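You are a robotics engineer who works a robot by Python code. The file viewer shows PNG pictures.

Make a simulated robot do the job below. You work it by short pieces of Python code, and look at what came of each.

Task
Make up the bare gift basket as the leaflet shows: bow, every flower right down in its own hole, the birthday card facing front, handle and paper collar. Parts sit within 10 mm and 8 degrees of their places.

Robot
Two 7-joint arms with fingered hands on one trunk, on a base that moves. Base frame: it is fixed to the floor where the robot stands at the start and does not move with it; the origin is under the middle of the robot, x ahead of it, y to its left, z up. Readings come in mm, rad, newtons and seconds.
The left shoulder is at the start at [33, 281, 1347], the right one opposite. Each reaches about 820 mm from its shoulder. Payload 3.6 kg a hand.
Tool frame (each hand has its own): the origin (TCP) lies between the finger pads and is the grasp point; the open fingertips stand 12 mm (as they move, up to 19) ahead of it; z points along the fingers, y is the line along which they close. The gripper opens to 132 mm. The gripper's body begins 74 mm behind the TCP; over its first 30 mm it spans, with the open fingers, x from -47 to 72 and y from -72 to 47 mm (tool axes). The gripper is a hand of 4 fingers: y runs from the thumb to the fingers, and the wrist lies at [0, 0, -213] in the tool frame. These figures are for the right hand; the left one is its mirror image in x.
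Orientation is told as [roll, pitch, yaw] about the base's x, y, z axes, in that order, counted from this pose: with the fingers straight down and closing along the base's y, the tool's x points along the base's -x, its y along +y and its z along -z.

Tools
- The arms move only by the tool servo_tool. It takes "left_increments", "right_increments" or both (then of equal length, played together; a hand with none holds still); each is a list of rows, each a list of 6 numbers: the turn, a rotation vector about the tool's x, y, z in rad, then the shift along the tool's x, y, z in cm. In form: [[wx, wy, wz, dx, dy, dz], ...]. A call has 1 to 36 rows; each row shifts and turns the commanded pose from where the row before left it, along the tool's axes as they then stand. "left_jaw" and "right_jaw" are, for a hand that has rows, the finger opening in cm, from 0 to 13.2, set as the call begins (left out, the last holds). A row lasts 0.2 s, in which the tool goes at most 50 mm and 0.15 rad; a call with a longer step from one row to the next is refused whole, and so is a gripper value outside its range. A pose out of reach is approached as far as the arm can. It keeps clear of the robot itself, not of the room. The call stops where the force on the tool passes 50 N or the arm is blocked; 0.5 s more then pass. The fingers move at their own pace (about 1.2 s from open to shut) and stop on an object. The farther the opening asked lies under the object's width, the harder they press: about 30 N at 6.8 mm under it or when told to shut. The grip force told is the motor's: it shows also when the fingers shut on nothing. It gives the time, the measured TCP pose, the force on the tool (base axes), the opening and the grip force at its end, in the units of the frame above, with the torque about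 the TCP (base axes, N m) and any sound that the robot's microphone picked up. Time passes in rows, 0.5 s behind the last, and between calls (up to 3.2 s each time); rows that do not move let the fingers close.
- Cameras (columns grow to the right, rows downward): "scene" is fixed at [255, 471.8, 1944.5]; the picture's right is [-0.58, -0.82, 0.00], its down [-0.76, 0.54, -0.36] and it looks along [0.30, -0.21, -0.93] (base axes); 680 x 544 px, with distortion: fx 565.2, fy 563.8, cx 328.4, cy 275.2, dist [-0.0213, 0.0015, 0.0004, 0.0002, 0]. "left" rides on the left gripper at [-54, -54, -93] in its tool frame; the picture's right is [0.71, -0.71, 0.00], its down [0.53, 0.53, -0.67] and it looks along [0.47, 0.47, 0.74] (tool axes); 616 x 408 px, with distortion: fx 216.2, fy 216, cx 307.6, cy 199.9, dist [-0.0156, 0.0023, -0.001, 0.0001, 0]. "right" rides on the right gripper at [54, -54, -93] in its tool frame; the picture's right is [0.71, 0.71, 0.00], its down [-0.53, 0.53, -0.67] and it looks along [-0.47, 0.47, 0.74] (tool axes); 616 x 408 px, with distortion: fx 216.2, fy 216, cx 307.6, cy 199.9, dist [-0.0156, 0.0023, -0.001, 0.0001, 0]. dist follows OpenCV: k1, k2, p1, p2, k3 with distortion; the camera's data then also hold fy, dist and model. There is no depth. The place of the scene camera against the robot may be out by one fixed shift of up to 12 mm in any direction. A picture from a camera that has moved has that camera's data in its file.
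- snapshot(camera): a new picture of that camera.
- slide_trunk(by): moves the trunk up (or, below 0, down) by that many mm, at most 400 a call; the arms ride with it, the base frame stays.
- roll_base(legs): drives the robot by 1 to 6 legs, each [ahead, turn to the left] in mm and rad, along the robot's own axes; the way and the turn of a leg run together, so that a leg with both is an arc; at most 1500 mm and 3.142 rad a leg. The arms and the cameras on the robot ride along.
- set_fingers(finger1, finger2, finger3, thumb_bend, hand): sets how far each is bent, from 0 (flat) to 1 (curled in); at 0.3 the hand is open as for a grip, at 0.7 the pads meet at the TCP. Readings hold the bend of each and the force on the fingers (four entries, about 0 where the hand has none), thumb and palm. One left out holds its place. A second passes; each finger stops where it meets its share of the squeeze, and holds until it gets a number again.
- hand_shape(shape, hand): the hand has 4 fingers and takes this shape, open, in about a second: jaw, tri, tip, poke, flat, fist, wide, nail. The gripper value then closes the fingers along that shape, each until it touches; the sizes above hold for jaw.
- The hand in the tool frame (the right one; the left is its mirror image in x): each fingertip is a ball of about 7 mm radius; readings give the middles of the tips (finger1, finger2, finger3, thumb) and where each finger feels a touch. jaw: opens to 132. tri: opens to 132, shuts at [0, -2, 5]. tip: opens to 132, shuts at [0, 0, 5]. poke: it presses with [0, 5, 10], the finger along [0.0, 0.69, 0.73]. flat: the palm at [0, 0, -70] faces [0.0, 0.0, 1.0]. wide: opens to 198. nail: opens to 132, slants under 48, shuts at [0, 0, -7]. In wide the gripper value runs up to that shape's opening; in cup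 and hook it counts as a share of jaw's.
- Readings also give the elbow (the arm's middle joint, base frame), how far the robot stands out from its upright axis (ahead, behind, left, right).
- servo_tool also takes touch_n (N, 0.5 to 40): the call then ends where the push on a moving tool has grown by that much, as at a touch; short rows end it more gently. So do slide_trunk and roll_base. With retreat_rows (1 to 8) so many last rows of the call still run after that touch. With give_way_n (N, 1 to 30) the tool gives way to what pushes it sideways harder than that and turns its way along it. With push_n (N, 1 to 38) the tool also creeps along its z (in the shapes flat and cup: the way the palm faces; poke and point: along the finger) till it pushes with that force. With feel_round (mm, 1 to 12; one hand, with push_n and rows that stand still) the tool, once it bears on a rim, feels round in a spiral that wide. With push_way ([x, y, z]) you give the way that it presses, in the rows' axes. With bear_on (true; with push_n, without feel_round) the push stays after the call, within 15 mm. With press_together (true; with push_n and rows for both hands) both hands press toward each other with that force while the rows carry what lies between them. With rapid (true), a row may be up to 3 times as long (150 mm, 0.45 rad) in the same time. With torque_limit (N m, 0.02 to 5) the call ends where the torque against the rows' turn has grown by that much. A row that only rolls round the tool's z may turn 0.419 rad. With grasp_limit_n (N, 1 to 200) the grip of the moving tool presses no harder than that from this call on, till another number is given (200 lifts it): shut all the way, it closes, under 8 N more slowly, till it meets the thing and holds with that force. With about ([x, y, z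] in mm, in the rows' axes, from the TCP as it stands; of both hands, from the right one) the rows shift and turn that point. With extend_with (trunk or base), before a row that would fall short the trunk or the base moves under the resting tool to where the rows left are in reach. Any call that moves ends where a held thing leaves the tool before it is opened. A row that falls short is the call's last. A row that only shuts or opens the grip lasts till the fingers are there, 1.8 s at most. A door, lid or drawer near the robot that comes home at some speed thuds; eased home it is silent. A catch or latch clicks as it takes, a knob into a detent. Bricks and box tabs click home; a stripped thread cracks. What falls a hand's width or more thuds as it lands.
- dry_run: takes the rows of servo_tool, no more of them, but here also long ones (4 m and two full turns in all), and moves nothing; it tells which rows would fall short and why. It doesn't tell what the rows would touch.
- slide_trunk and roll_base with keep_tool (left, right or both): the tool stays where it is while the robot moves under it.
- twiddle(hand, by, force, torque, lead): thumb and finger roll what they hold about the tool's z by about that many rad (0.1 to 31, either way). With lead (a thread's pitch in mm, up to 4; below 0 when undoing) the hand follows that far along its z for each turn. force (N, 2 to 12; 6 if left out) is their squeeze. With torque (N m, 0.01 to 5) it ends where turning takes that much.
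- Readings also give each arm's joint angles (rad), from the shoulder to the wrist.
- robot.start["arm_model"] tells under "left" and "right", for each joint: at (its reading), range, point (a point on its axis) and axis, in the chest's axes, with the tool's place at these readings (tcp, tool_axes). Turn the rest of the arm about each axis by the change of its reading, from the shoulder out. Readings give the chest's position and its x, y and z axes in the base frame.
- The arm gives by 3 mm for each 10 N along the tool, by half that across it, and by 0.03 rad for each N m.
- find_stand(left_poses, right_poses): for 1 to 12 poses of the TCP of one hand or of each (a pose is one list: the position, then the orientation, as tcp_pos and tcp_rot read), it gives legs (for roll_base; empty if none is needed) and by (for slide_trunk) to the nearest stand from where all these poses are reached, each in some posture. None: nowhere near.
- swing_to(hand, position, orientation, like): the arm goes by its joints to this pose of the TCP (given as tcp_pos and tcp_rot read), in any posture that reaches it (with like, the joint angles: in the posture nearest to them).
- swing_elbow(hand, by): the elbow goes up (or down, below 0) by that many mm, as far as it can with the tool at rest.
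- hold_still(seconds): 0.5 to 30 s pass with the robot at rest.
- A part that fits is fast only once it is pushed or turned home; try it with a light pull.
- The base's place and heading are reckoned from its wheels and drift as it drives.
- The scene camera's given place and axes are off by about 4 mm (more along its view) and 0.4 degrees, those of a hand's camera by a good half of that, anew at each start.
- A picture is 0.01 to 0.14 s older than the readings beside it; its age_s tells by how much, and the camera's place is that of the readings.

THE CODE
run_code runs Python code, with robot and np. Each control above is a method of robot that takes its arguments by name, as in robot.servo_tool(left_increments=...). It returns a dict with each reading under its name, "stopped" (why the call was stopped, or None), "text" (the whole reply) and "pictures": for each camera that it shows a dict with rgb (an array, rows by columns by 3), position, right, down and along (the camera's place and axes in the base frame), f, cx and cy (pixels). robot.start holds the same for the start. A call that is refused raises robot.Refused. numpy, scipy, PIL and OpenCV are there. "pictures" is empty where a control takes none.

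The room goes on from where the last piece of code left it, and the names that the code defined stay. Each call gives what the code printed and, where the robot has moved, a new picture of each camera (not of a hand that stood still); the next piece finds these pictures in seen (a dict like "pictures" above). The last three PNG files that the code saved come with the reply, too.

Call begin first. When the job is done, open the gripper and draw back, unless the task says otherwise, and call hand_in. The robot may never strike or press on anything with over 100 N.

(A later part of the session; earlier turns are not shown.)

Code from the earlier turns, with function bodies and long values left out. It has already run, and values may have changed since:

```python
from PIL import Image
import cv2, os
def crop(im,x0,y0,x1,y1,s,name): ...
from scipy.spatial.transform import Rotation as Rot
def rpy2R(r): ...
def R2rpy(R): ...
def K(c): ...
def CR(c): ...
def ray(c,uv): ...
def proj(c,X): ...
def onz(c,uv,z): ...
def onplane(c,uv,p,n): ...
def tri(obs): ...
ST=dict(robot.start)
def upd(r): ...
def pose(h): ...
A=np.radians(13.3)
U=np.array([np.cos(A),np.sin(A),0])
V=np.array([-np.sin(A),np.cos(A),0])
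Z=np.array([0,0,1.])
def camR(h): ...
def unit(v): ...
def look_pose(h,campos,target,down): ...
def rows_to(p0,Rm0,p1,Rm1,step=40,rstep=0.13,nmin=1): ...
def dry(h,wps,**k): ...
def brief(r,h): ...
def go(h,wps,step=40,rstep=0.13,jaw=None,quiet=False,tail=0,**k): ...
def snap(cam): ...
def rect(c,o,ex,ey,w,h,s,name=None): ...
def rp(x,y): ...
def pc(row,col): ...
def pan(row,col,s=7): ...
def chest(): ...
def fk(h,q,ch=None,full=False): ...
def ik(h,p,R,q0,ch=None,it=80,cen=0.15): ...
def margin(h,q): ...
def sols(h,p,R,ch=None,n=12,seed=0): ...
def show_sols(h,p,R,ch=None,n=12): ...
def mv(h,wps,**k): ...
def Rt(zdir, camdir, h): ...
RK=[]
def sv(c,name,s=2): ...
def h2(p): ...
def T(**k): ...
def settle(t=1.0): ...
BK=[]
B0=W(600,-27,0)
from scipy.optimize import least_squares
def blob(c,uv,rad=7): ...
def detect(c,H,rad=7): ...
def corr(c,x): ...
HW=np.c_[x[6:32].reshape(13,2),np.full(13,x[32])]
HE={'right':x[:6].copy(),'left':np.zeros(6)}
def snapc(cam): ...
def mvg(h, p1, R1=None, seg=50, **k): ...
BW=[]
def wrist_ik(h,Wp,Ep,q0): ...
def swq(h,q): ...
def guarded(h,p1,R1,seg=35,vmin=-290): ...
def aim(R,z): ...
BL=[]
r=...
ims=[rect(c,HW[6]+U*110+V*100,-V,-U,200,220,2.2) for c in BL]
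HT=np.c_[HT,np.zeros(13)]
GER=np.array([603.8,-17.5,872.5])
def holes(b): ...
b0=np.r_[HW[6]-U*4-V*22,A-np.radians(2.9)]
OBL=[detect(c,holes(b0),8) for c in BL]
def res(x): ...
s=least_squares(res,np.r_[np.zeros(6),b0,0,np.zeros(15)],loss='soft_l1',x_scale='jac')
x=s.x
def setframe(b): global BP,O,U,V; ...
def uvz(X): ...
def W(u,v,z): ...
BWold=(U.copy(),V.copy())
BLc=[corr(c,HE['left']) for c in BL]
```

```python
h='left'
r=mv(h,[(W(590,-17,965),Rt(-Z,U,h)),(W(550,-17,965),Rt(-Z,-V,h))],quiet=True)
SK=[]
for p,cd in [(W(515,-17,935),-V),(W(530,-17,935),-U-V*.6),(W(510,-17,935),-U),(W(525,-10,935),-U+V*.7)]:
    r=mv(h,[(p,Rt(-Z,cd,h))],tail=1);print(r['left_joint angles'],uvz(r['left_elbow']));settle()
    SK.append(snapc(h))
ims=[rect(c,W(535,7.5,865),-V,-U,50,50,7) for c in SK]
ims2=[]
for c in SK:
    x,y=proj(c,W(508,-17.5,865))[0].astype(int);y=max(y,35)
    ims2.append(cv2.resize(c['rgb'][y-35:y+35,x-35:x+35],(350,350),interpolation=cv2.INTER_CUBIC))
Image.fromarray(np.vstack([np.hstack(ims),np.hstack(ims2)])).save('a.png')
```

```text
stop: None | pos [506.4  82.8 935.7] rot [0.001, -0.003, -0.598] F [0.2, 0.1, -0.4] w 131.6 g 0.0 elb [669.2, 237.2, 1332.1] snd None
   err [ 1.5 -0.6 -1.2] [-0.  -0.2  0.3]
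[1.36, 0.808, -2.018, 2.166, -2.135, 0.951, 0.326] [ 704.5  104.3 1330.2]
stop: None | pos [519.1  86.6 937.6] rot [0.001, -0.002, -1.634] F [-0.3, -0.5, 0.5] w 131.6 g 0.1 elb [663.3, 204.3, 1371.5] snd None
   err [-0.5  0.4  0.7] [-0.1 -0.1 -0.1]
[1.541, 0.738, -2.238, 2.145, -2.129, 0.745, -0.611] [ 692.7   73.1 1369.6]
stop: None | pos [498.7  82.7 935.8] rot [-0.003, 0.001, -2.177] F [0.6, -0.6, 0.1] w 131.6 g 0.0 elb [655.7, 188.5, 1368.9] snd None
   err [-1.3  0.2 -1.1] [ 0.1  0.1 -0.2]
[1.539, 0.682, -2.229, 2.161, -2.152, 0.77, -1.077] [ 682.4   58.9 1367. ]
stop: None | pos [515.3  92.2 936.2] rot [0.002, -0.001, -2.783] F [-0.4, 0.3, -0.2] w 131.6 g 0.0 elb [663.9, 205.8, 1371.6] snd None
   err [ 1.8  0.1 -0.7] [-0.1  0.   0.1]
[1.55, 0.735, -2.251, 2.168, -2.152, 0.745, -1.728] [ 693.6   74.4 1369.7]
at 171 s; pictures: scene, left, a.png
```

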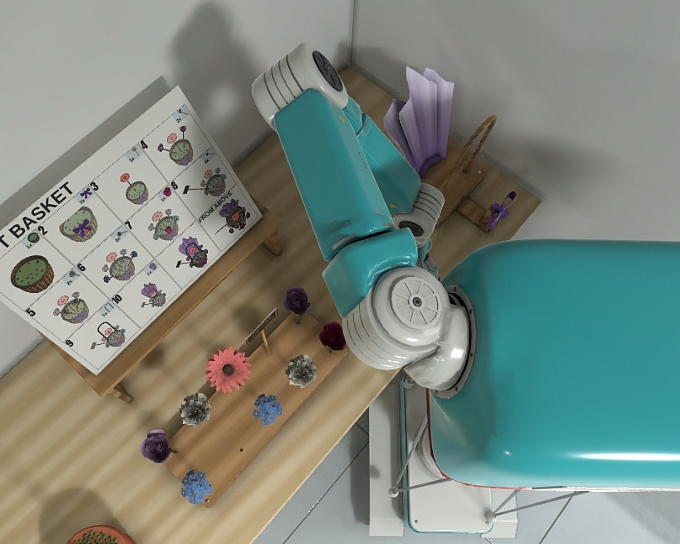

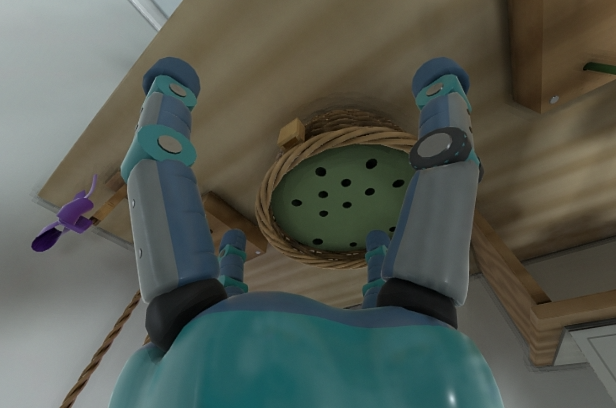

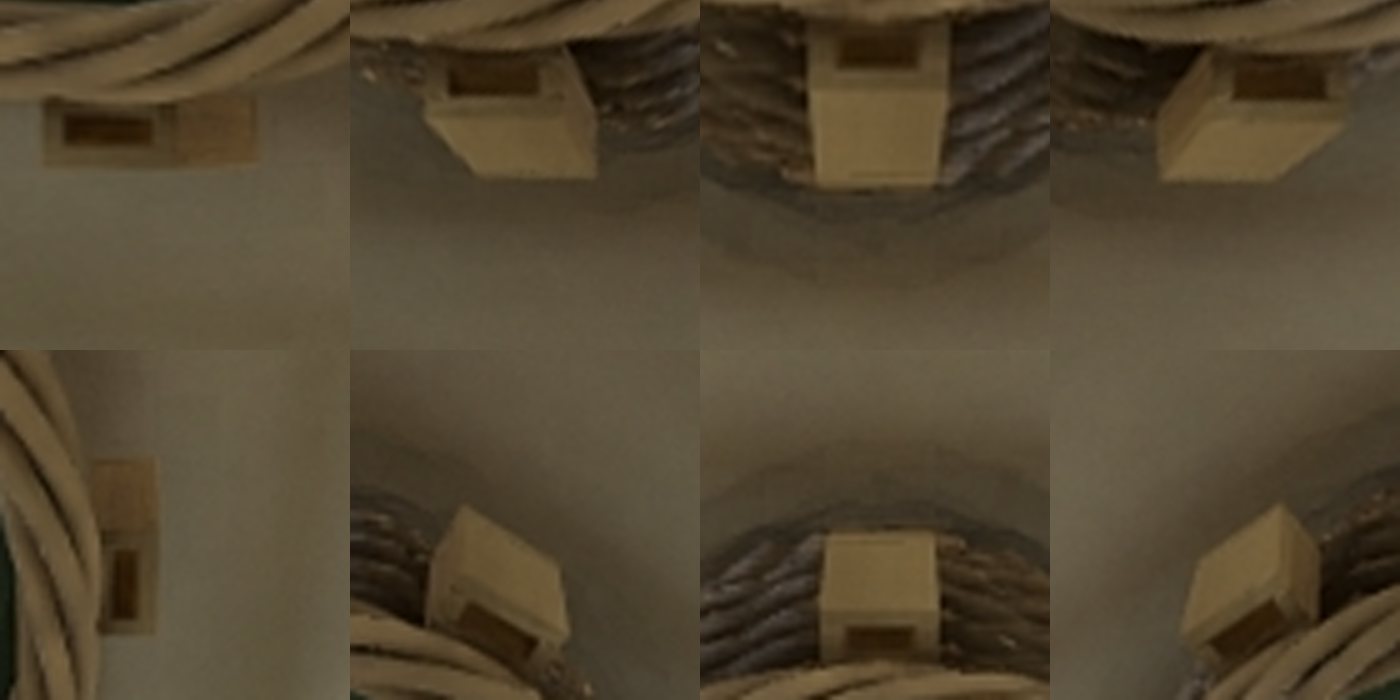

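```python
def rtri(cs,pts,o,ex,ey,s): return tri([(c,proj(c,o+ex*p[0]/s+ey*p[1]/s)[0]) for c,p in zip(cs,pts)])
X,e=rtri(SK,[(108,130),(143,78),(178,51),(230,84)],W(535,7.5,865),-V,-U,7);print('slot',uvz(X),e);SLOT=uvz(X)
X,e=rtri(SK,[(257,162),(247,178),(241,186)],W(535,7.5,865),-V,-U,7);print('bottom corner',uvz(X),e)
ims=[rect(c,W(535,7.5,SLOT[2]),-V,-U,50,50,7) for c in SK]
Image.fromarray(np.hstack(ims)).save('b.png')
r=mv(h,[(W(480,-100,960),Rt(-Z,-U+V*.7,h))]);print(r['left_joint angles'],uvz(r['left_elbow']))
show_sols(h,W(460,-282,875),Rt(-Z,-U-V,h))
r=mv(h,[(W(450,-230,950),Rt(-Z,-U+V*.7,h))]);print(r['left_joint angles'],uvz(r['left_elbow']));settle()
BV=[snapc(h)];sv(BV[0],'a.png')
```

```text
slot [516.2 -18.  884.4] [0.3 0.3 0.4 0.4]
bottom corner [511.4 -27.  859. ] [0.4 0.2 0.4]
stop: None | pos [485.   -5.7 962.3] rot [-0.003, 0.002, -2.791] F [-0.1, -0.3, -0.9] w 131.6 g 0.0 elb [627.9, 133.3, 1383.9] snd None
   err [-0.6 -1.2  0.4] [ 0.2 -0.  -0.4]
[1.646, 0.513, -2.098, 1.984, -1.808, 0.787, -1.843] [ 645.     9.7 1382. ]
   [1.23, 0.01, -1.67, 0.83, -1.68, 1.08, -1.17] m 0.41 elb [ 531.1  -37.8 1226.2]
   [0.74, -0.27, -0.41, 0.81, 0.14, -1.52, 1.54] m 0.13 elb [ 447.6    3.8 1132.4]
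stop: None | pos [ 478.9 -137.4  952.1] rot [-0.004, -0.001, -2.783] F [0.7, -0.1, 0.8] w 131.6 g 0.2 elb [577.2, 69.9, 1339.4] snd None
   err [-0.8  0.4  0.2] [0.2 0.1 0.1]
[1.571, 0.232, -1.937, 1.422, -1.478, 0.913, -2.215] [ 583.6  -43.5 1337.5]
at 174 s; pictures: scene, left, b.png, a.png
```

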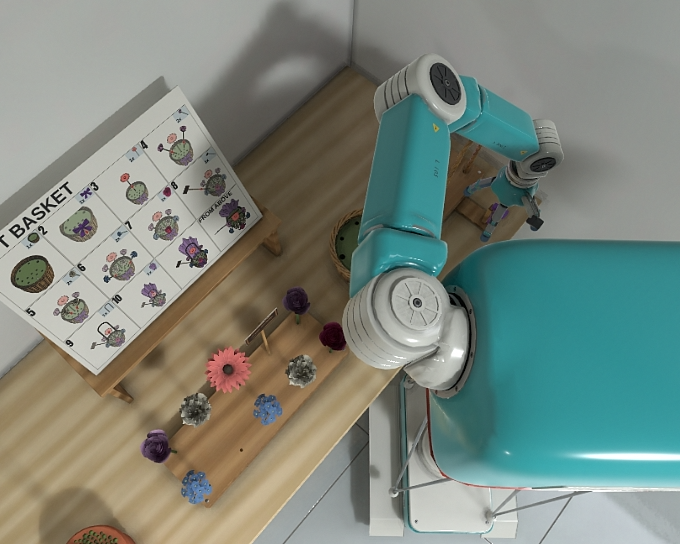

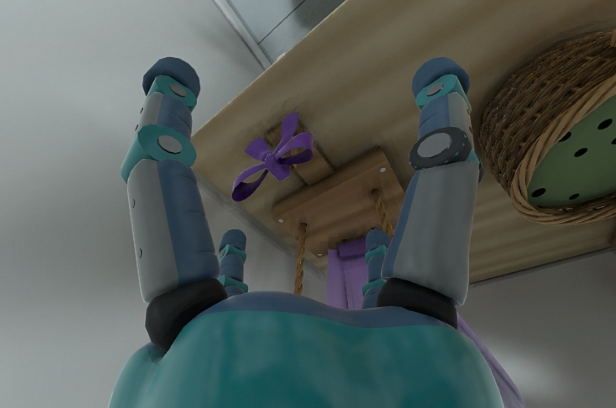

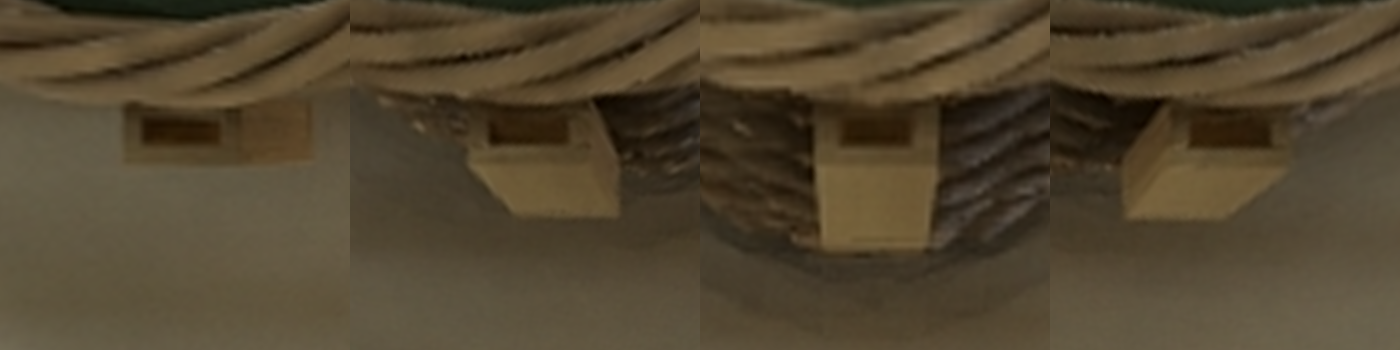

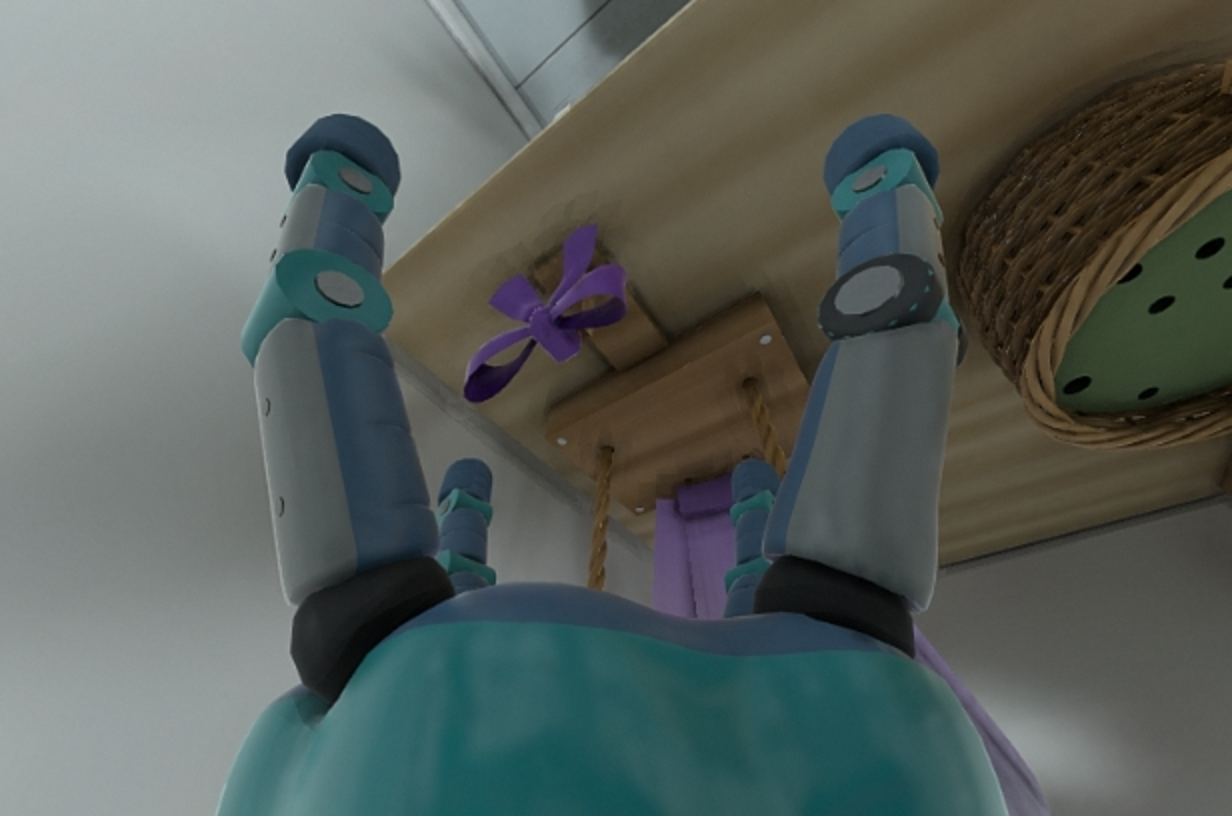

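```python
FR=dict(O=O.copy(),R=np.array([U,V,Z]).T)
FRold=dict(O=np.zeros(3),R=np.array([BWold[0],BWold[1],Z]).T)
def tb(X,F=None): F=F or FR;return (np.array(X,float)-F['O'])@F['R']
def camtab(c,F=None):
    F=F or FR;d=dict(c);d['position']=tb(c['position'],F)
    for k in('right','down','along'): d[k]=np.array(c[k])@F['R']
    return d
BW=[camtab(c,FRold) for c in BW];RKt=[camtab(corr(c,HE['left']),FRold) for c in RK];BKt=[camtab(corr(c,HE['right']),FRold) for c in BK]
SK=[camtab(c) for c in SK];BV=[camtab(c) for c in BV];BLc=[camtab(c) for c in BLc]
U=np.array([1.,0,0]);V=np.array([0,1.,0]);uvz=tb
def W(u,v,z): return np.array([u,v,z],float)
def pose(h): return tb(ST[h+'_tcp_pos']),FR['R'].T@rpy2R(ST[h+'_tcp_rot'])
def chest(): return tb(ST['chest position']),FR['R'].T@np.array(ST['chest axes'],float).T
def snapc(cam):
    c=camtab(corr(snap(cam),HE[cam]))
    c['tp'],c['tR']=pose(cam);return c
def brief(r,h):
    q=np.array(r[h+'_joint angles'])
    print('stop:',r.get('stopped'),'| pos',pose(h)[0],'F',np.array(r[h+'_wrist_force'])@FR['R'],'w',r[h+'_width'],'g',r[h+'_grasp_force'],'elb',tb(r[h+'_elbow']).round(),'q',q.round(2).tolist())
    for l in r['text'].split('\n'):
        if any(w in l.lower() for w in ('sound','heard','click','thud','short','microphone')): print('   !!',l)
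def show_sols(h,p,R,ch=None,n=12):
    ss=sols(h,p,R,ch,n)
    for q in ss: print('  ',np.round(q,2).tolist(),'m %.2f'%margin(h,q).min(),'elb',fk(h,q,ch,True)[2][3].round())
    return ss
HB=GER+HT
print(pose(h)[0],fk(h,ST['left_joint angles'])[0])
for p,cd in [(W(455,-275,925),-U+V*.2),(W(455,-275,925),-U-V*1.2),(W(455,-250,925),-V+U*.1)]:
    r=mv(h,[(p,Rt(-Z,cd,h))],tail=1);settle();BV.append(snapc(h))
ims=[]
for c in BV:
    x,y=proj(c,W(460,-278,870))[0].astype(int);y=max(y,70)
    ims.append(cv2.resize(c['rgb'][y-70:y+70,x-70:x+70],(630,630),interpolation=cv2.INTER_CUBIC))
Image.fromarray(np.vstack([np.hstack(ims[:2]),np.hstack(ims[2:])])).save('a.png')
```

```text
[ 448.3 -229.   949.8] [ 449.1 -228.9  951. ]
stop: None | pos [ 456.9 -274.4  924.9] F [ 0.8 -0.1  0.3] w 131.6 g 0.0 elb [ 552.  -55. 1302.] q [1.48, 0.1, -1.91, 1.08, -1.4, 0.96, -2.03]
   err [ 1.9  0.6 -0.1] [ 0.3 -0.1 -0.2]
stop: None | pos [ 454.1 -276.1  925.3] F [-0.8  0.  -0.7] w 131.6 g 0.0 elb [ 546.  -61. 1309.] q [1.51, 0.07, -1.98, 1.07, -1.32, 0.92, -0.96]
   err [-0.9 -1.1  0.3] [-0.1  0.  -0.1]
stop: None | pos [ 454.5 -249.6  924.6] F [-1.  -0.2  0.1] w 131.6 g 0.2 elb [ 557.  -57. 1330.] q [1.57, 0.12, -2.06, 1.23, -1.31, 0.82, -0.08]
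   err [-0.5  0.4 -0.4] [ 0.   0.1 -0.2]
at 183 s; pictures: scene, left, a.png
```

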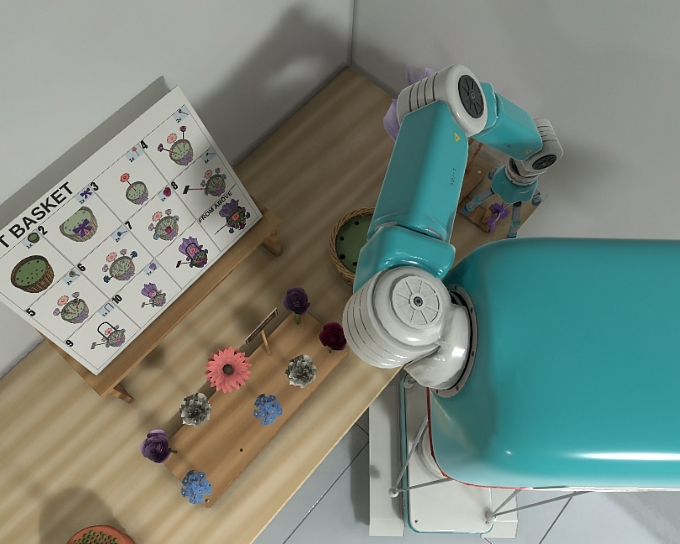

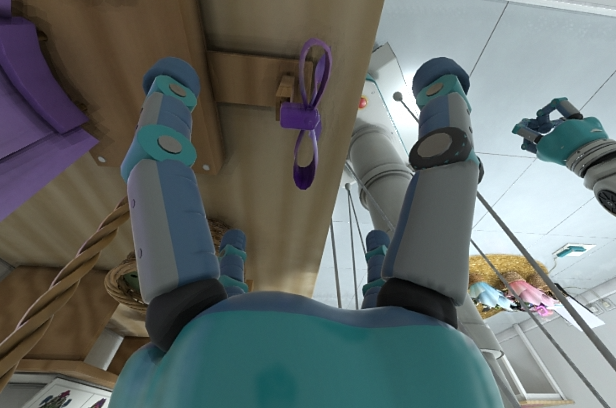

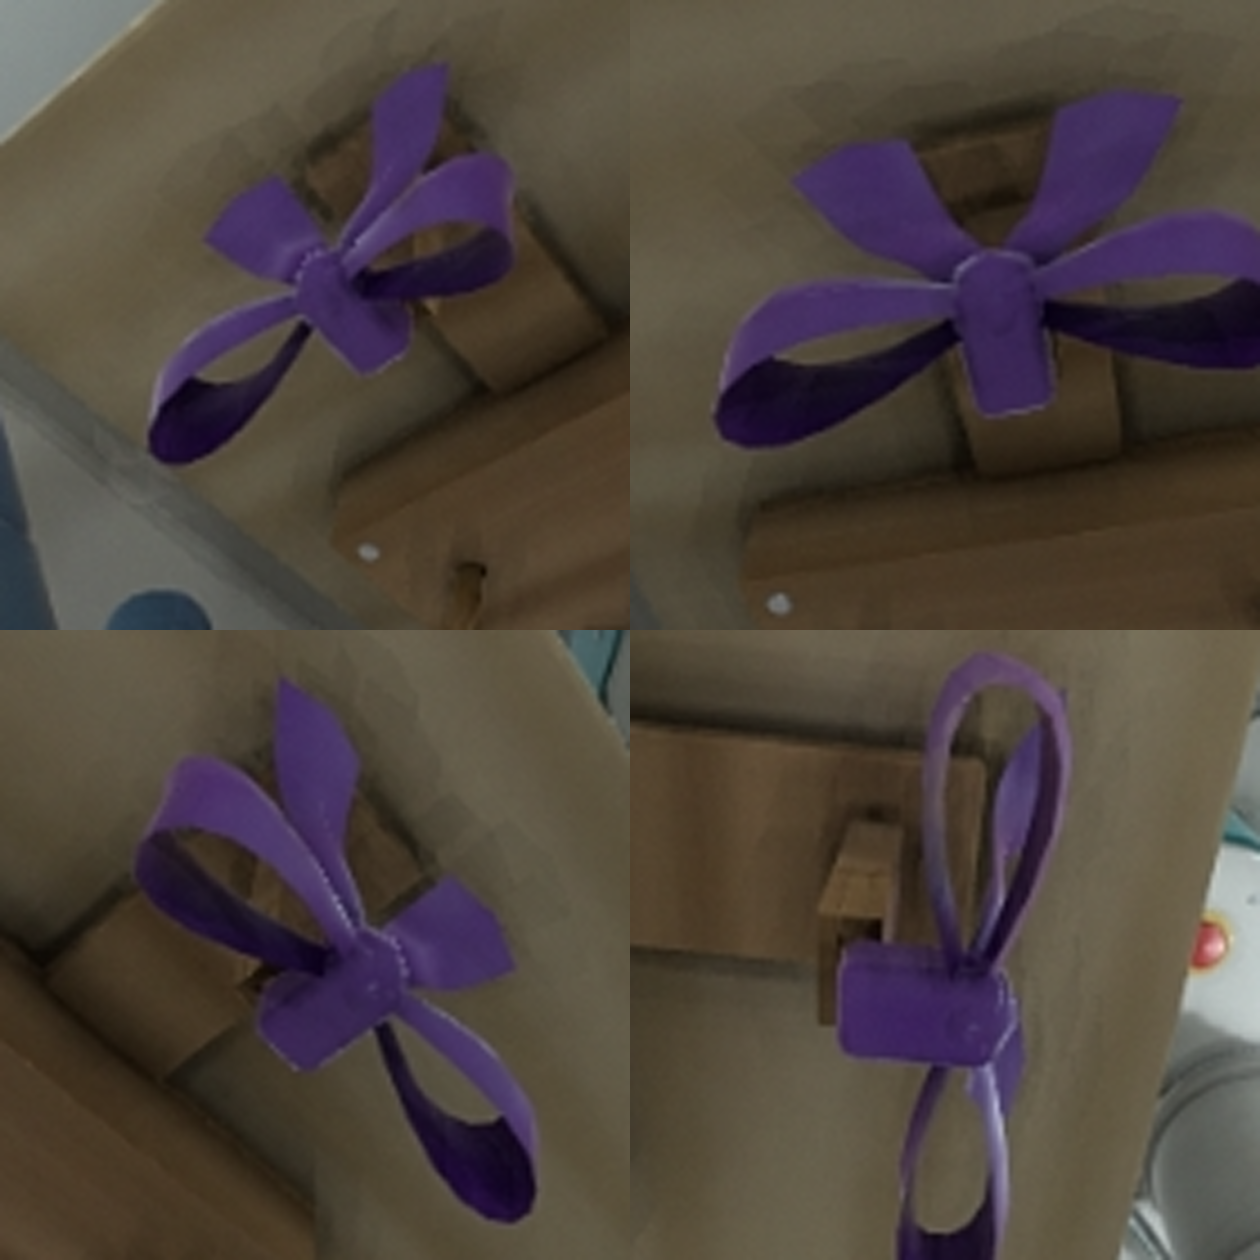

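```python
def cpx(c,p,X=W(460,-278,870),s=4.5,hw=70):
    x,y=proj(c,X)[0].astype(int);y=max(y,hw)
    return (x-hw+(p[0]%630+.5)/s-.5,y-hw+(p[1]%630+.5)/s-.5)
Xr,e=tri([(c,cpx(c,p)) for c,p in zip(BV,[(362,375),(980,415),(260,1030),(840,975)])]);print(Xr,e)
Xl,e=tri([(c,cpx(c,p)) for c,p in zip(BV,[(410,345),(1053,403),(298,1070),(843,1053)])]);print(Xl,e)
def grid(im,o,ex,ey,s,step=10):
    im=np.ascontiguousarray(im);H_,W_=im.shape[:2]
    for e,ax in ((ex,0),(ey,1)):
        k=np.argmax(np.abs(e));n=(W_,H_)[ax]/s;a0=o[k];sg=np.sign(e[k])
        for val in np.arange(np.ceil(min(a0,a0+sg*n)/step)*step,max(a0,a0+sg*n),step):
            t=int(round((val-a0)*sg*s))
            if ax==0:
                im[::4,min(t,W_-1)]=(255,255,0);cv2.putText(im,'%d'%val,(t+2,12),0,0.38,(255,255,0),1)
            else:
                im[min(t,H_-1),::4]=(255,255,0);cv2.putText(im,'%d'%val,(2,t-2),0,0.38,(255,255,0),1)
    return im
def rg(c,o,ex,ey,w,hh,s,step=10): return grid(rect(c,o,ex,ey,w,hh,s),o,ex,ey,s,step)
zt=(Xr[2]+Xl[2])/2;vb=(Xr[1]+Xl[1])/2
a=rg(BV[3],W(490,vb+50,zt),-V,-U,100,50,7);b=rg(BV[1],W(490,vb+50,zt),-V,-U,100,50,7)
c_=rg(BW[1],W(430,vb+6,900),U,-Z,100,80,7);d=rg(BW[2],W(430,vb+6,900),U,-Z,100,80,7)
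Image.fromarray(np.vstack([np.hstack([a,b]),np.hstack([c_,d])])).save('a.png')
a=rg(SK[0],W(495,-17.5,920),U,-Z,70,70,7);b=rg(SK[2],W(516,20,920),-V,-Z,70,70,7)
c_=rg(BV[0],W(495,-17.5,920),U,-Z,70,70,7)
Image.fromarray(np.hstack([a,b,c_])).save('b.png')
```

```text
[ 474.4 -275.7  877.6] [1.3 0.7 0.3 0.4]
[ 475.1 -263.8  875.8] [1.3 1.4 1.3 0.7]
at 183 s; pictures: a.png, b.png
```

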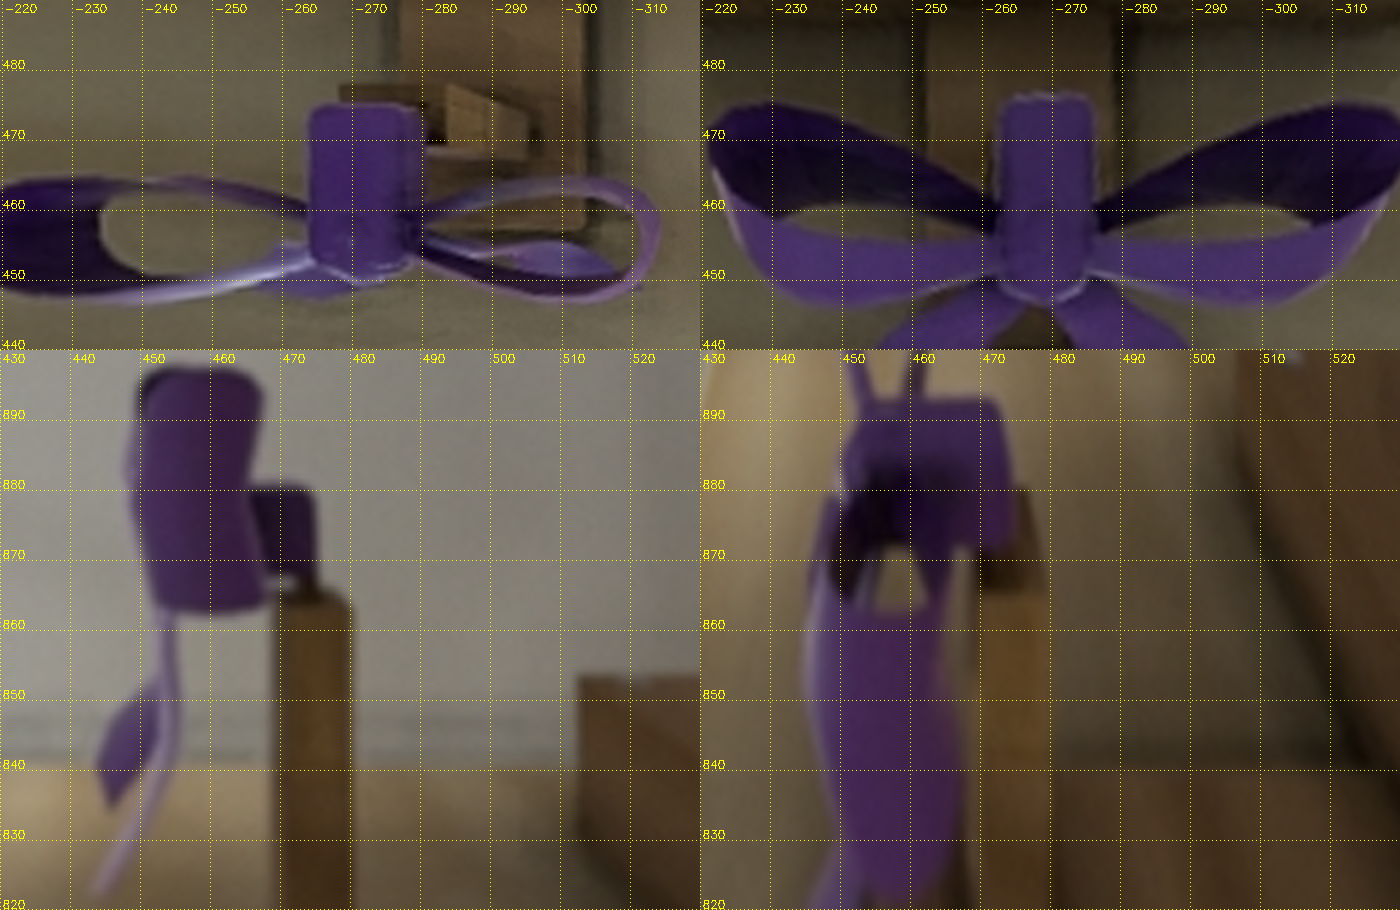

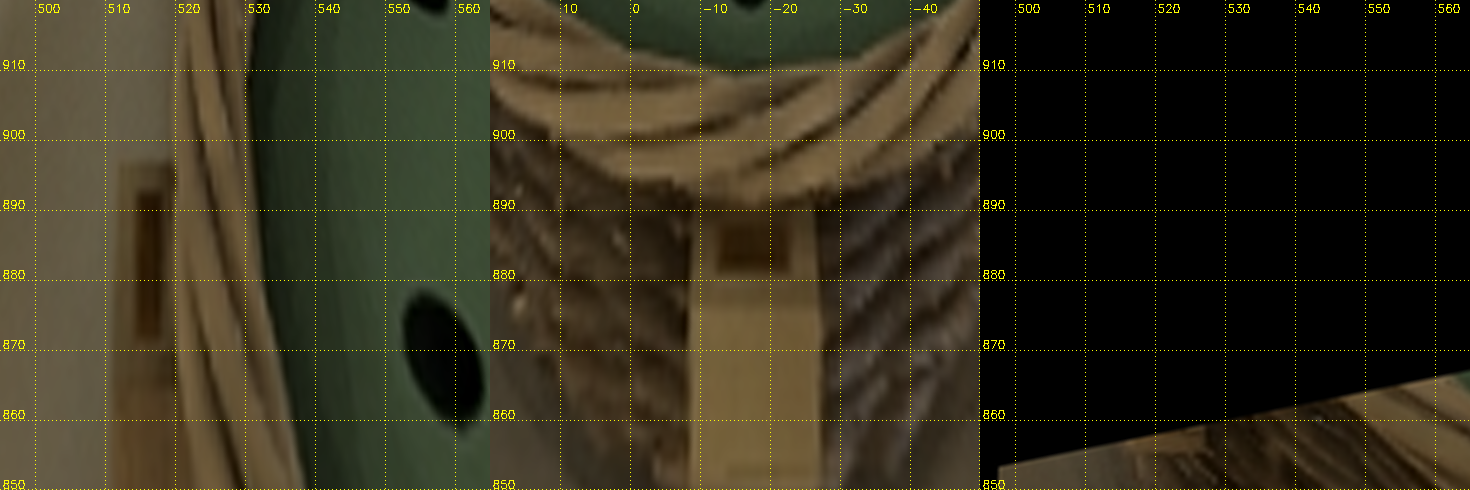

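```python
def jaw(h,w,n=1,**k):
    r=upd(robot.servo_tool(**{h+'_increments':[[0]*6]*n,h+'_jaw':w},**k));return r
print('handle legs',tri([(BV[0],h2((606,450))),(BW[0],h2((807,382))),(BW[1],(424.5,165.5))]),tri([(BV[0],h2((749,381))),(BW[0],h2((882,257))),(BW[3],(402,128))]))
r=mv(h,[(W(455,-260,950),Rt(-Z,U-V,h))])
TIPZ={}
for shp in ['jaw','tip']:
    upd(robot.hand_shape(shape=shp,hand=h))
    for w in [8,5.5,4,2.4,1.0,0.3]:
        r=jaw(h,w,2);print(shp,w,r['left_width'],r['left_fingertips'],r['left_bend'])
        if w in(5.5,1.0): TIPZ[shp,w]=snapc(h)
r=jaw(h,4.6)
Image.fromarray(np.vstack([np.hstack([TIPZ[s_,w]['rgb'] for w in (5.5,1.0)]) for s_ in ['jaw','tip']])).save('a.png')
```

```text
handle legs (array([ 581.5, -326.5,  830.1]), array([1.9, 1.8, 0.5])) (array([ 578.1, -214. ,  834.1]), array([3.1, 1.9, 2.9]))
stop: None | pos [ 456.  -260.1  950.4] F [ 0.7 -0.3  0.5] w 131.6 g 0.0 elb [ 546.  -65. 1357.] q [1.68, 0.11, -2.11, 1.25, -1.17, 0.79, 0.57]
   err [ 1.  -0.1  0.4] [-0.2 -0.2  0.2]
jaw 8 80.1 [[-45.8, 0.1, 5.7], [-0.3, 47.5, 6.4], [46.5, 0.1, 5.6], [0.1, -46.3, 4.6]] [0.46, 0.46, 0.46, 0.46]
jaw 5.5 54.3 [[-34.1, 0.5, 5.4], [-0.3, 33.8, 4.9], [33.5, -0.7, 4.9], [0.3, -34.6, 4.7]] [0.53, 0.53, 0.53, 0.54]
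jaw 4 41.0 [[-26.9, -0.3, 4.3], [0.1, 26.3, 4.8], [27.0, -0.5, 4.4], [0.6, -26.7, 5.7]] [0.58, 0.58, 0.58, 0.57]
jaw 2.4 23.5 [[-17.5, 0.3, 4.9], [0.6, 18.3, 4.9], [18.0, -0.6, 4.6], [-0.8, -18.8, 5.2]] [0.63, 0.64, 0.63, 0.63]
jaw 1.0 8.8 [[-8.0, -0.2, 4.3], [-0.1, 9.8, 4.0], [8.5, 0.3, 3.5], [0.1, -10.1, 4.8]] [0.69, 0.69, 0.69, 0.67]
jaw 0.3 6.4 [[-5.3, 0.1, 2.6], [-0.2, 6.1, 3.3], [5.4, 0.0, 3.2], [0.1, -6.2, 3.0]] [0.71, 0.71, 0.71, 0.68]
tip 8 79.9 [[-95.0, 0.4, -7.5], [-0.1, 45.6, 4.7], [93.4, 0.1, -6.5], [0.2, -47.3, 4.5]] [0.06, 0.46, 0.08, 0.45]
tip 5.5 54.7 [[-96.3, 0.3, -9.1], [-0.3, 34.1, 4.4], [93.4, 0.1, -6.5], [0.6, -34.1, 5.1]] [0.05, 0.53, 0.08, 0.53]
tip 4 39.7 [[-92.4, -0.2, -5.9], [0.0, 26.0, 5.6], [91.7, -0.3, -5.8], [0.2, -26.1, 4.1]] [0.08, 0.58, 0.09, 0.58]
tip 2.4 18.2 [[-91.4, 0.4, -6.2], [-0.5, 17.6, 4.6], [91.1, 0.5, -5.3], [0.1, -18.8, 5.8]] [0.09, 0.64, 0.1, 0.64]
tip 1.0 8.8 [[-91.4, 0.4, -6.2], [-0.2, 11.6, 4.9], [92.1, 0.5, -5.8], [-0.3, -11.6, 5.6]] [0.09, 0.68, 0.09, 0.67]
tip 0.3 4.0 [[-91.4, 0.4, -6.2], [0.1, 8.8, 5.2], [92.1, 0.5, -5.8], [-0.1, -8.2, 4.7]] [0.09, 0.69, 0.09, 0.69]
at 207 s; pictures: scene, left, a.png
```

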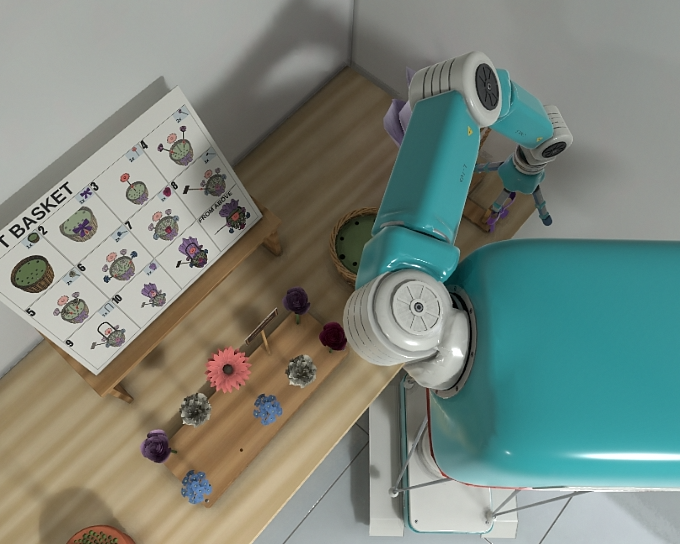

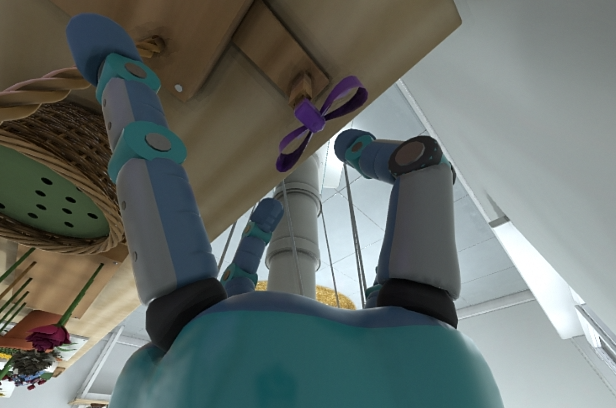

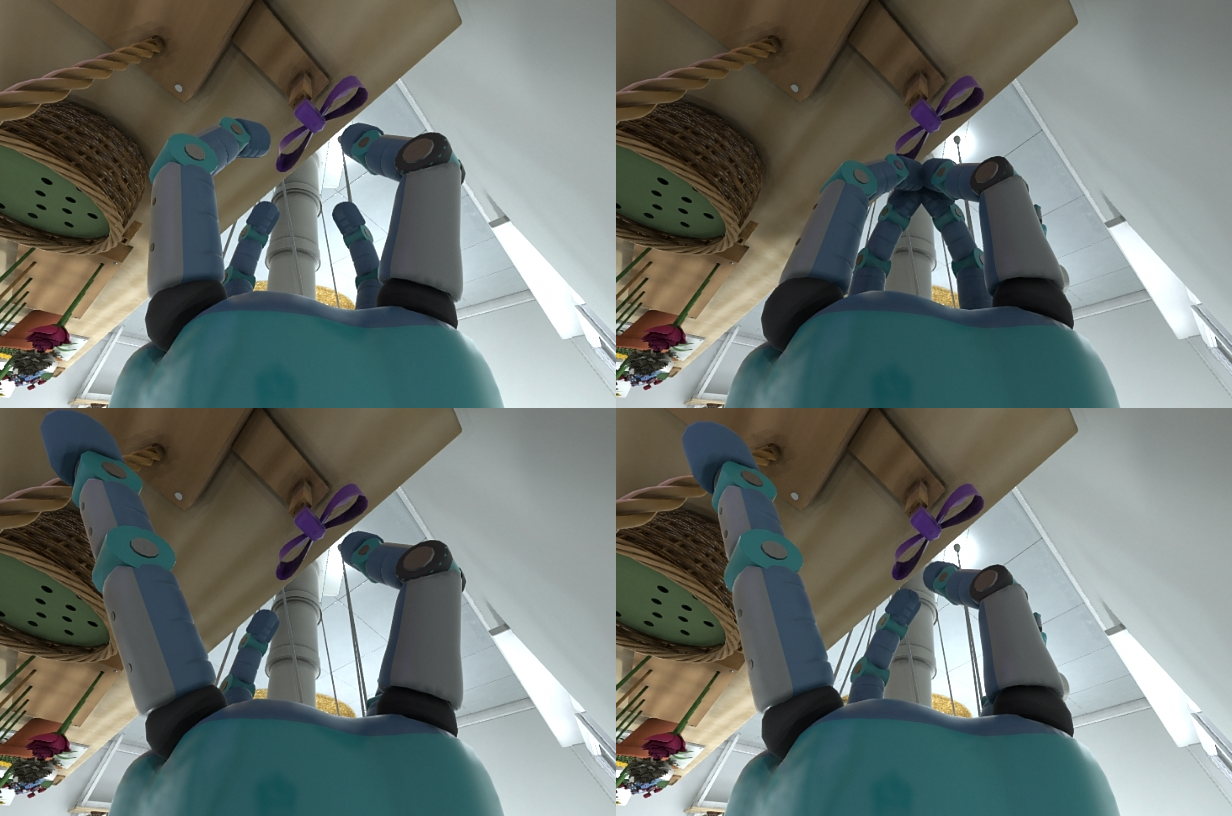

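```python
RB=Rt(-Z,U+V,h);print(RB)
r=mv(h,[(W(445,-255,950),RB)])
r=mv(h,[(W(463,-269.7,900),RB)],step=20,tail=1);settle()
c=snapc(h);BV.append(c)
def mark(c,pts,box=None,s=5,name=None,col=(255,255,0)):
    P2=proj(c,pts)
    if box is None:
        m=P2.mean(0).astype(int);box=(max(m[0]-70,0),max(m[1]-70,0),m[0]+70,m[1]+70)
    x0,y0,x1,y1=box;im=cv2.resize(c['rgb'][y0:y1,x0:x1],None,fx=s,fy=s,interpolation=cv2.INTER_CUBIC)
    for p in P2: cv2.circle(im,(int((p[0]-x0+.5)*s),int((p[1]-y0+.5)*s)),2,col,-1)
    if name: Image.fromarray(im).save(name)
    return im
_=mark(c,[W(u,-269.7+dv,878) for u in(451,475) for dv in(-6.5,6.5)]+[W(475,-269.7+dv,866) for dv in(-6.5,6.5)],name='a.png',s=7)
```

```text
[[ 0. -1.  0.]
 [-1.  0.  0.]
 [ 0.  0. -1.]]
stop: None | pos [ 445.8 -254.2  950.2] F [ 0.5 -0.1 -0.4] w 46.5 g 0.0 elb [ 517.  -78. 1381.] q [1.8, 0.02, -2.28, 1.28, -0.92, 0.65, 2.08]
   err [0.8 0.8 0.2] [-0.1 -0.   0.4]
stop: None | pos [ 462.4 -269.5  898.7] F [ 0.3 -0.1  0.3] w 46.5 g 0.1 elb [ 515.  -72. 1318.] q [1.61, -0.04, -2.3, 1.02, -0.92, 0.71, 1.94]
   err [-0.6  0.2 -1.3] [ 0.1 -0.  -0.3]
at 212 s; pictures: scene, left, a.png
```

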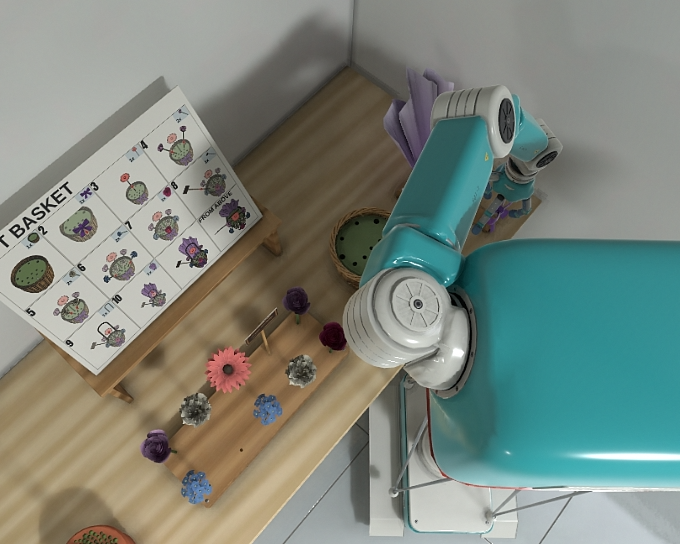

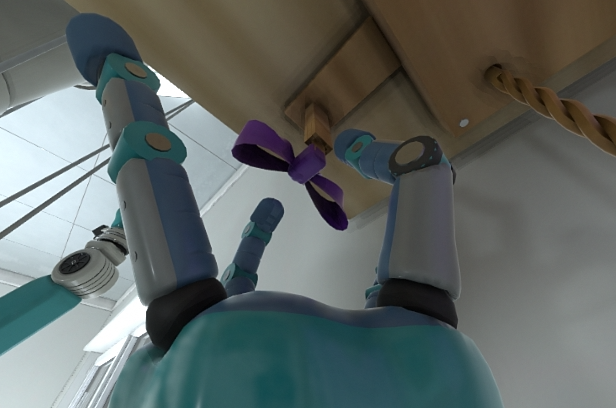

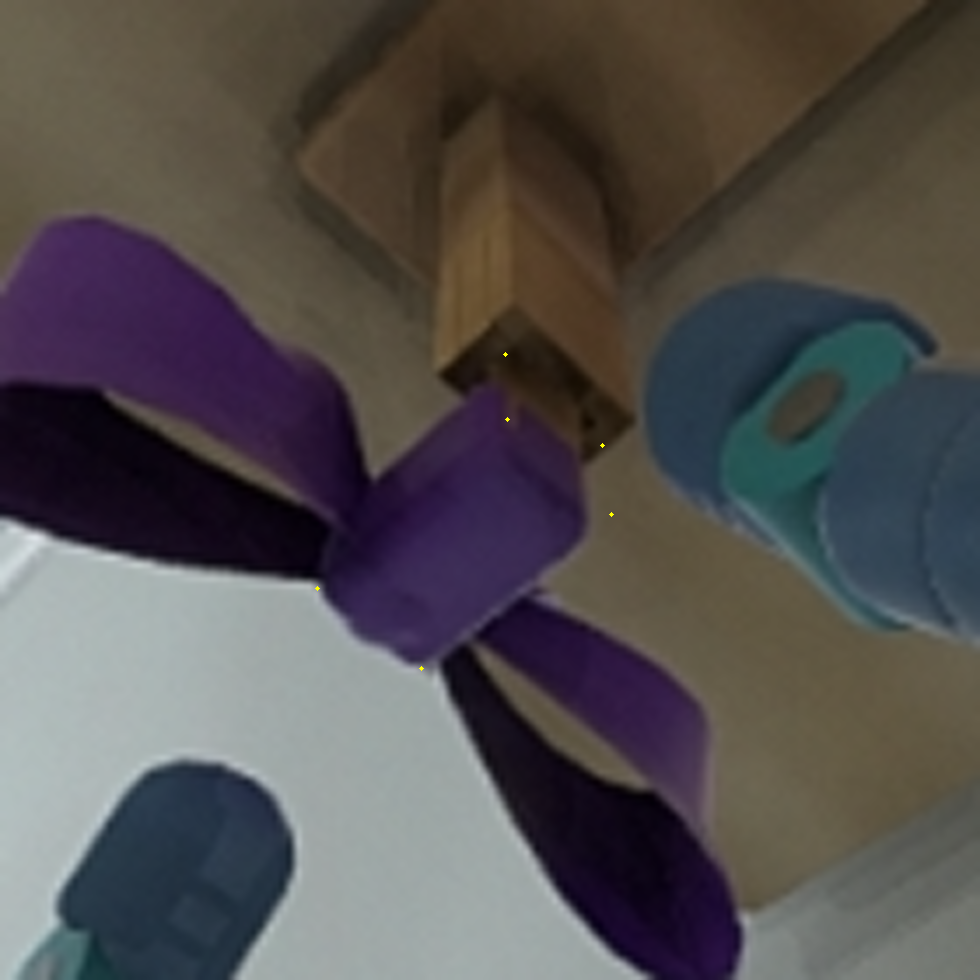

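```python
def rel(h,d,step=5,R=None,**k):
    p,R_=pose(h);return go(h,[(p+np.array(d,float),R_ if R is None else R)],step=step,**k)
r=rel(h,[0,0,880-pose(h)[0][2]],touch_n=4)
r=jaw(h,3.2,2);r=jaw(h,0,4,grasp_limit_n=16);brief(r,h);print(r['left_fingertips'],r['left_finger forces'])
c=snapc(h);G0=c;crop(c['rgb'],220,80,400,250,6,'a.png')
```

```text
stop: None | pos [ 462.5 -270.5  879.5] F [ 0.9 -0.6  0.1] w 46.5 g 0.1 elb [ 515.  -69. 1297.] q [1.53, -0.05, -2.26, 0.94, -0.99, 0.74, 1.94]
   err [-0.1 -0.9 -0.5] [0. 0. 0.]
stop: None | pos [ 463.2 -271.4  880.6] F [ 2.1 -0.2 -0.8] w 18.9 g 16.2 elb [ 515.  -69. 1297.] q [1.53, -0.05, -2.27, 0.94, -0.99, 0.74, 1.94]
[[-78.5, 0.0, 1.9], [-0.5, 14.3, 4.6], [76.8, -0.2, 4.2], [-0.4, -15.9, 4.8]] [0.1, 13.8, 0.0, 0.0, 16.0, 0.0]
at 217 s; pictures: scene, left, a.png
```

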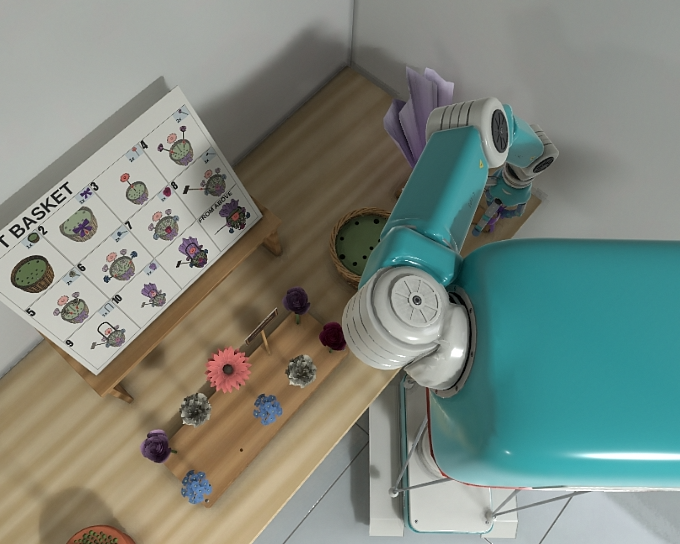

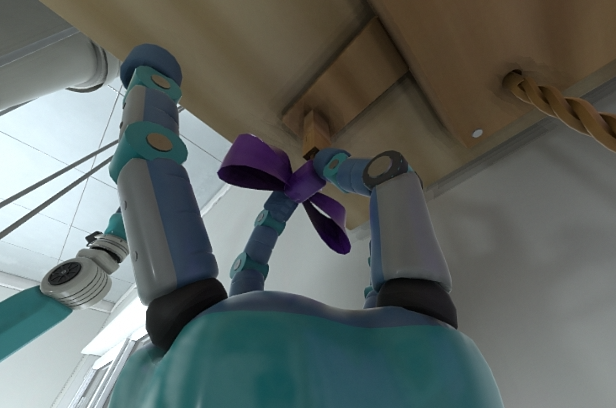

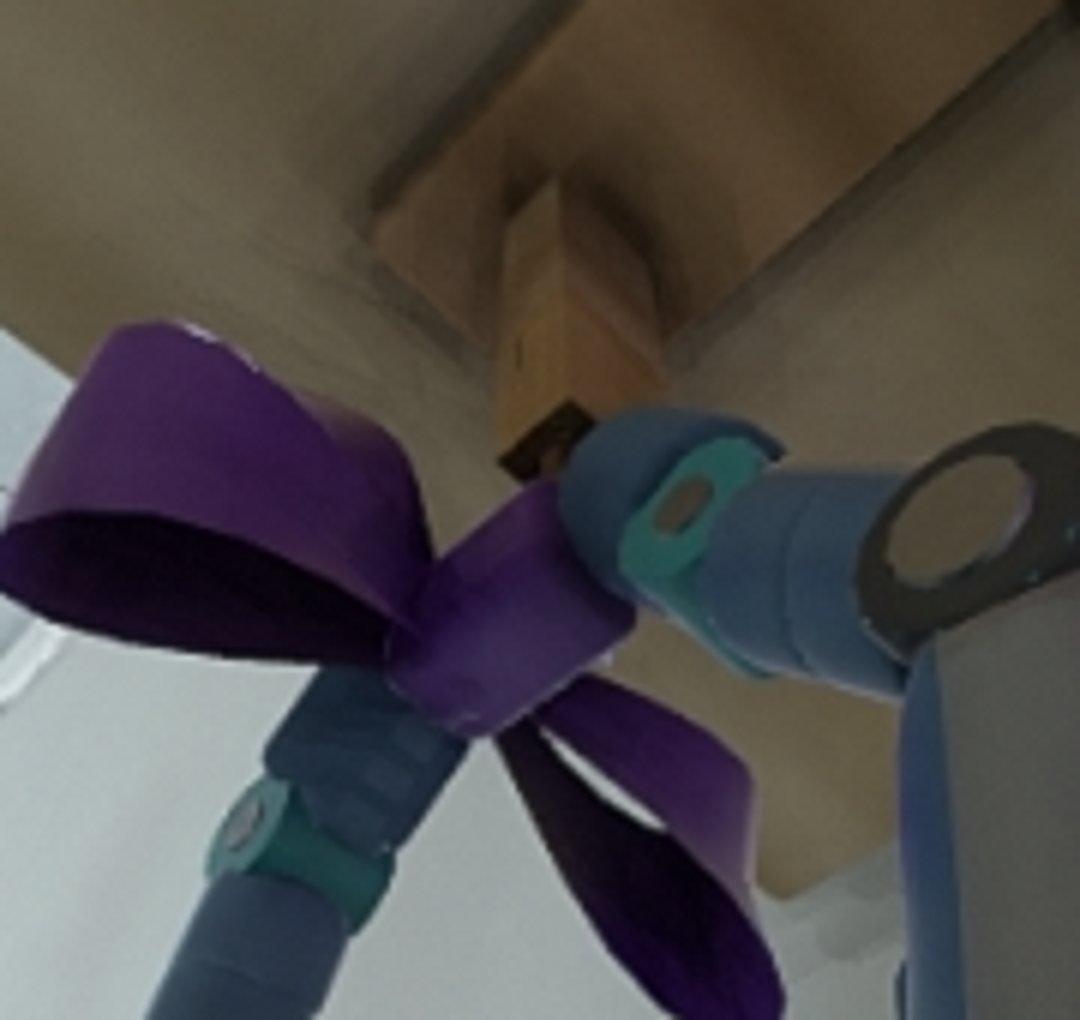

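```python
ims=[]
for d in (6,10,24):
    r=rel(h,[0,0,d],step=3,tail=2);c=snapc(h);ims.append(cv2.resize(c['rgb'][80:260,215:375],None,fx=3,fy=3,interpolation=cv2.INTER_CUBIC))
    if r['stopped'] or np.linalg.norm(r['left_wrist_force'])>12: break
G1=c;print(r['left_fingertips'],r['left_finger forces'])
Image.fromarray(np.hstack(ims)).save('a.png')
```

```text
stop: None | pos [ 462.2 -270.5  886.1] F [ 1.6  0.4 -0.8] w 18.9 g 16.5 elb [ 516.  -71. 1302.] q [1.55, -0.04, -2.26, 0.96, -0.99, 0.74, 1.95]
   err [-1.1  0.9 -0.5] [0. 0. 0.]
stop: None | pos [ 461.3 -271.   895.7] F [-0.3 -0.1 -0.8] w 18.9 g 15.8 elb [ 517.  -72. 1314.] q [1.58, -0.03, -2.26, 1.0, -0.99, 0.74, 1.96]
   err [-0.8 -0.6 -0.4] [0. 0. 0.]
stop: None | pos [ 461.6 -269.6  919.8] F [ 0.2 -0.5 -0.3] w 18.9 g 15.8 elb [ 520.  -74. 1338.] q [1.65, 0.01, -2.24, 1.09, -0.98, 0.74, 1.98]
   err [0.3 1.4 0.1] [0. 0. 0.]
[[-76.1, 0.4, 4.2], [0.3, 16.1, 5.1], [76.8, -0.2, 4.2], [-0.2, -15.3, 5.7]] [0.0, 15.5, 0.0, 0.0, 15.5, 0.0]
at 223 s; pictures: scene, left, a.png
```

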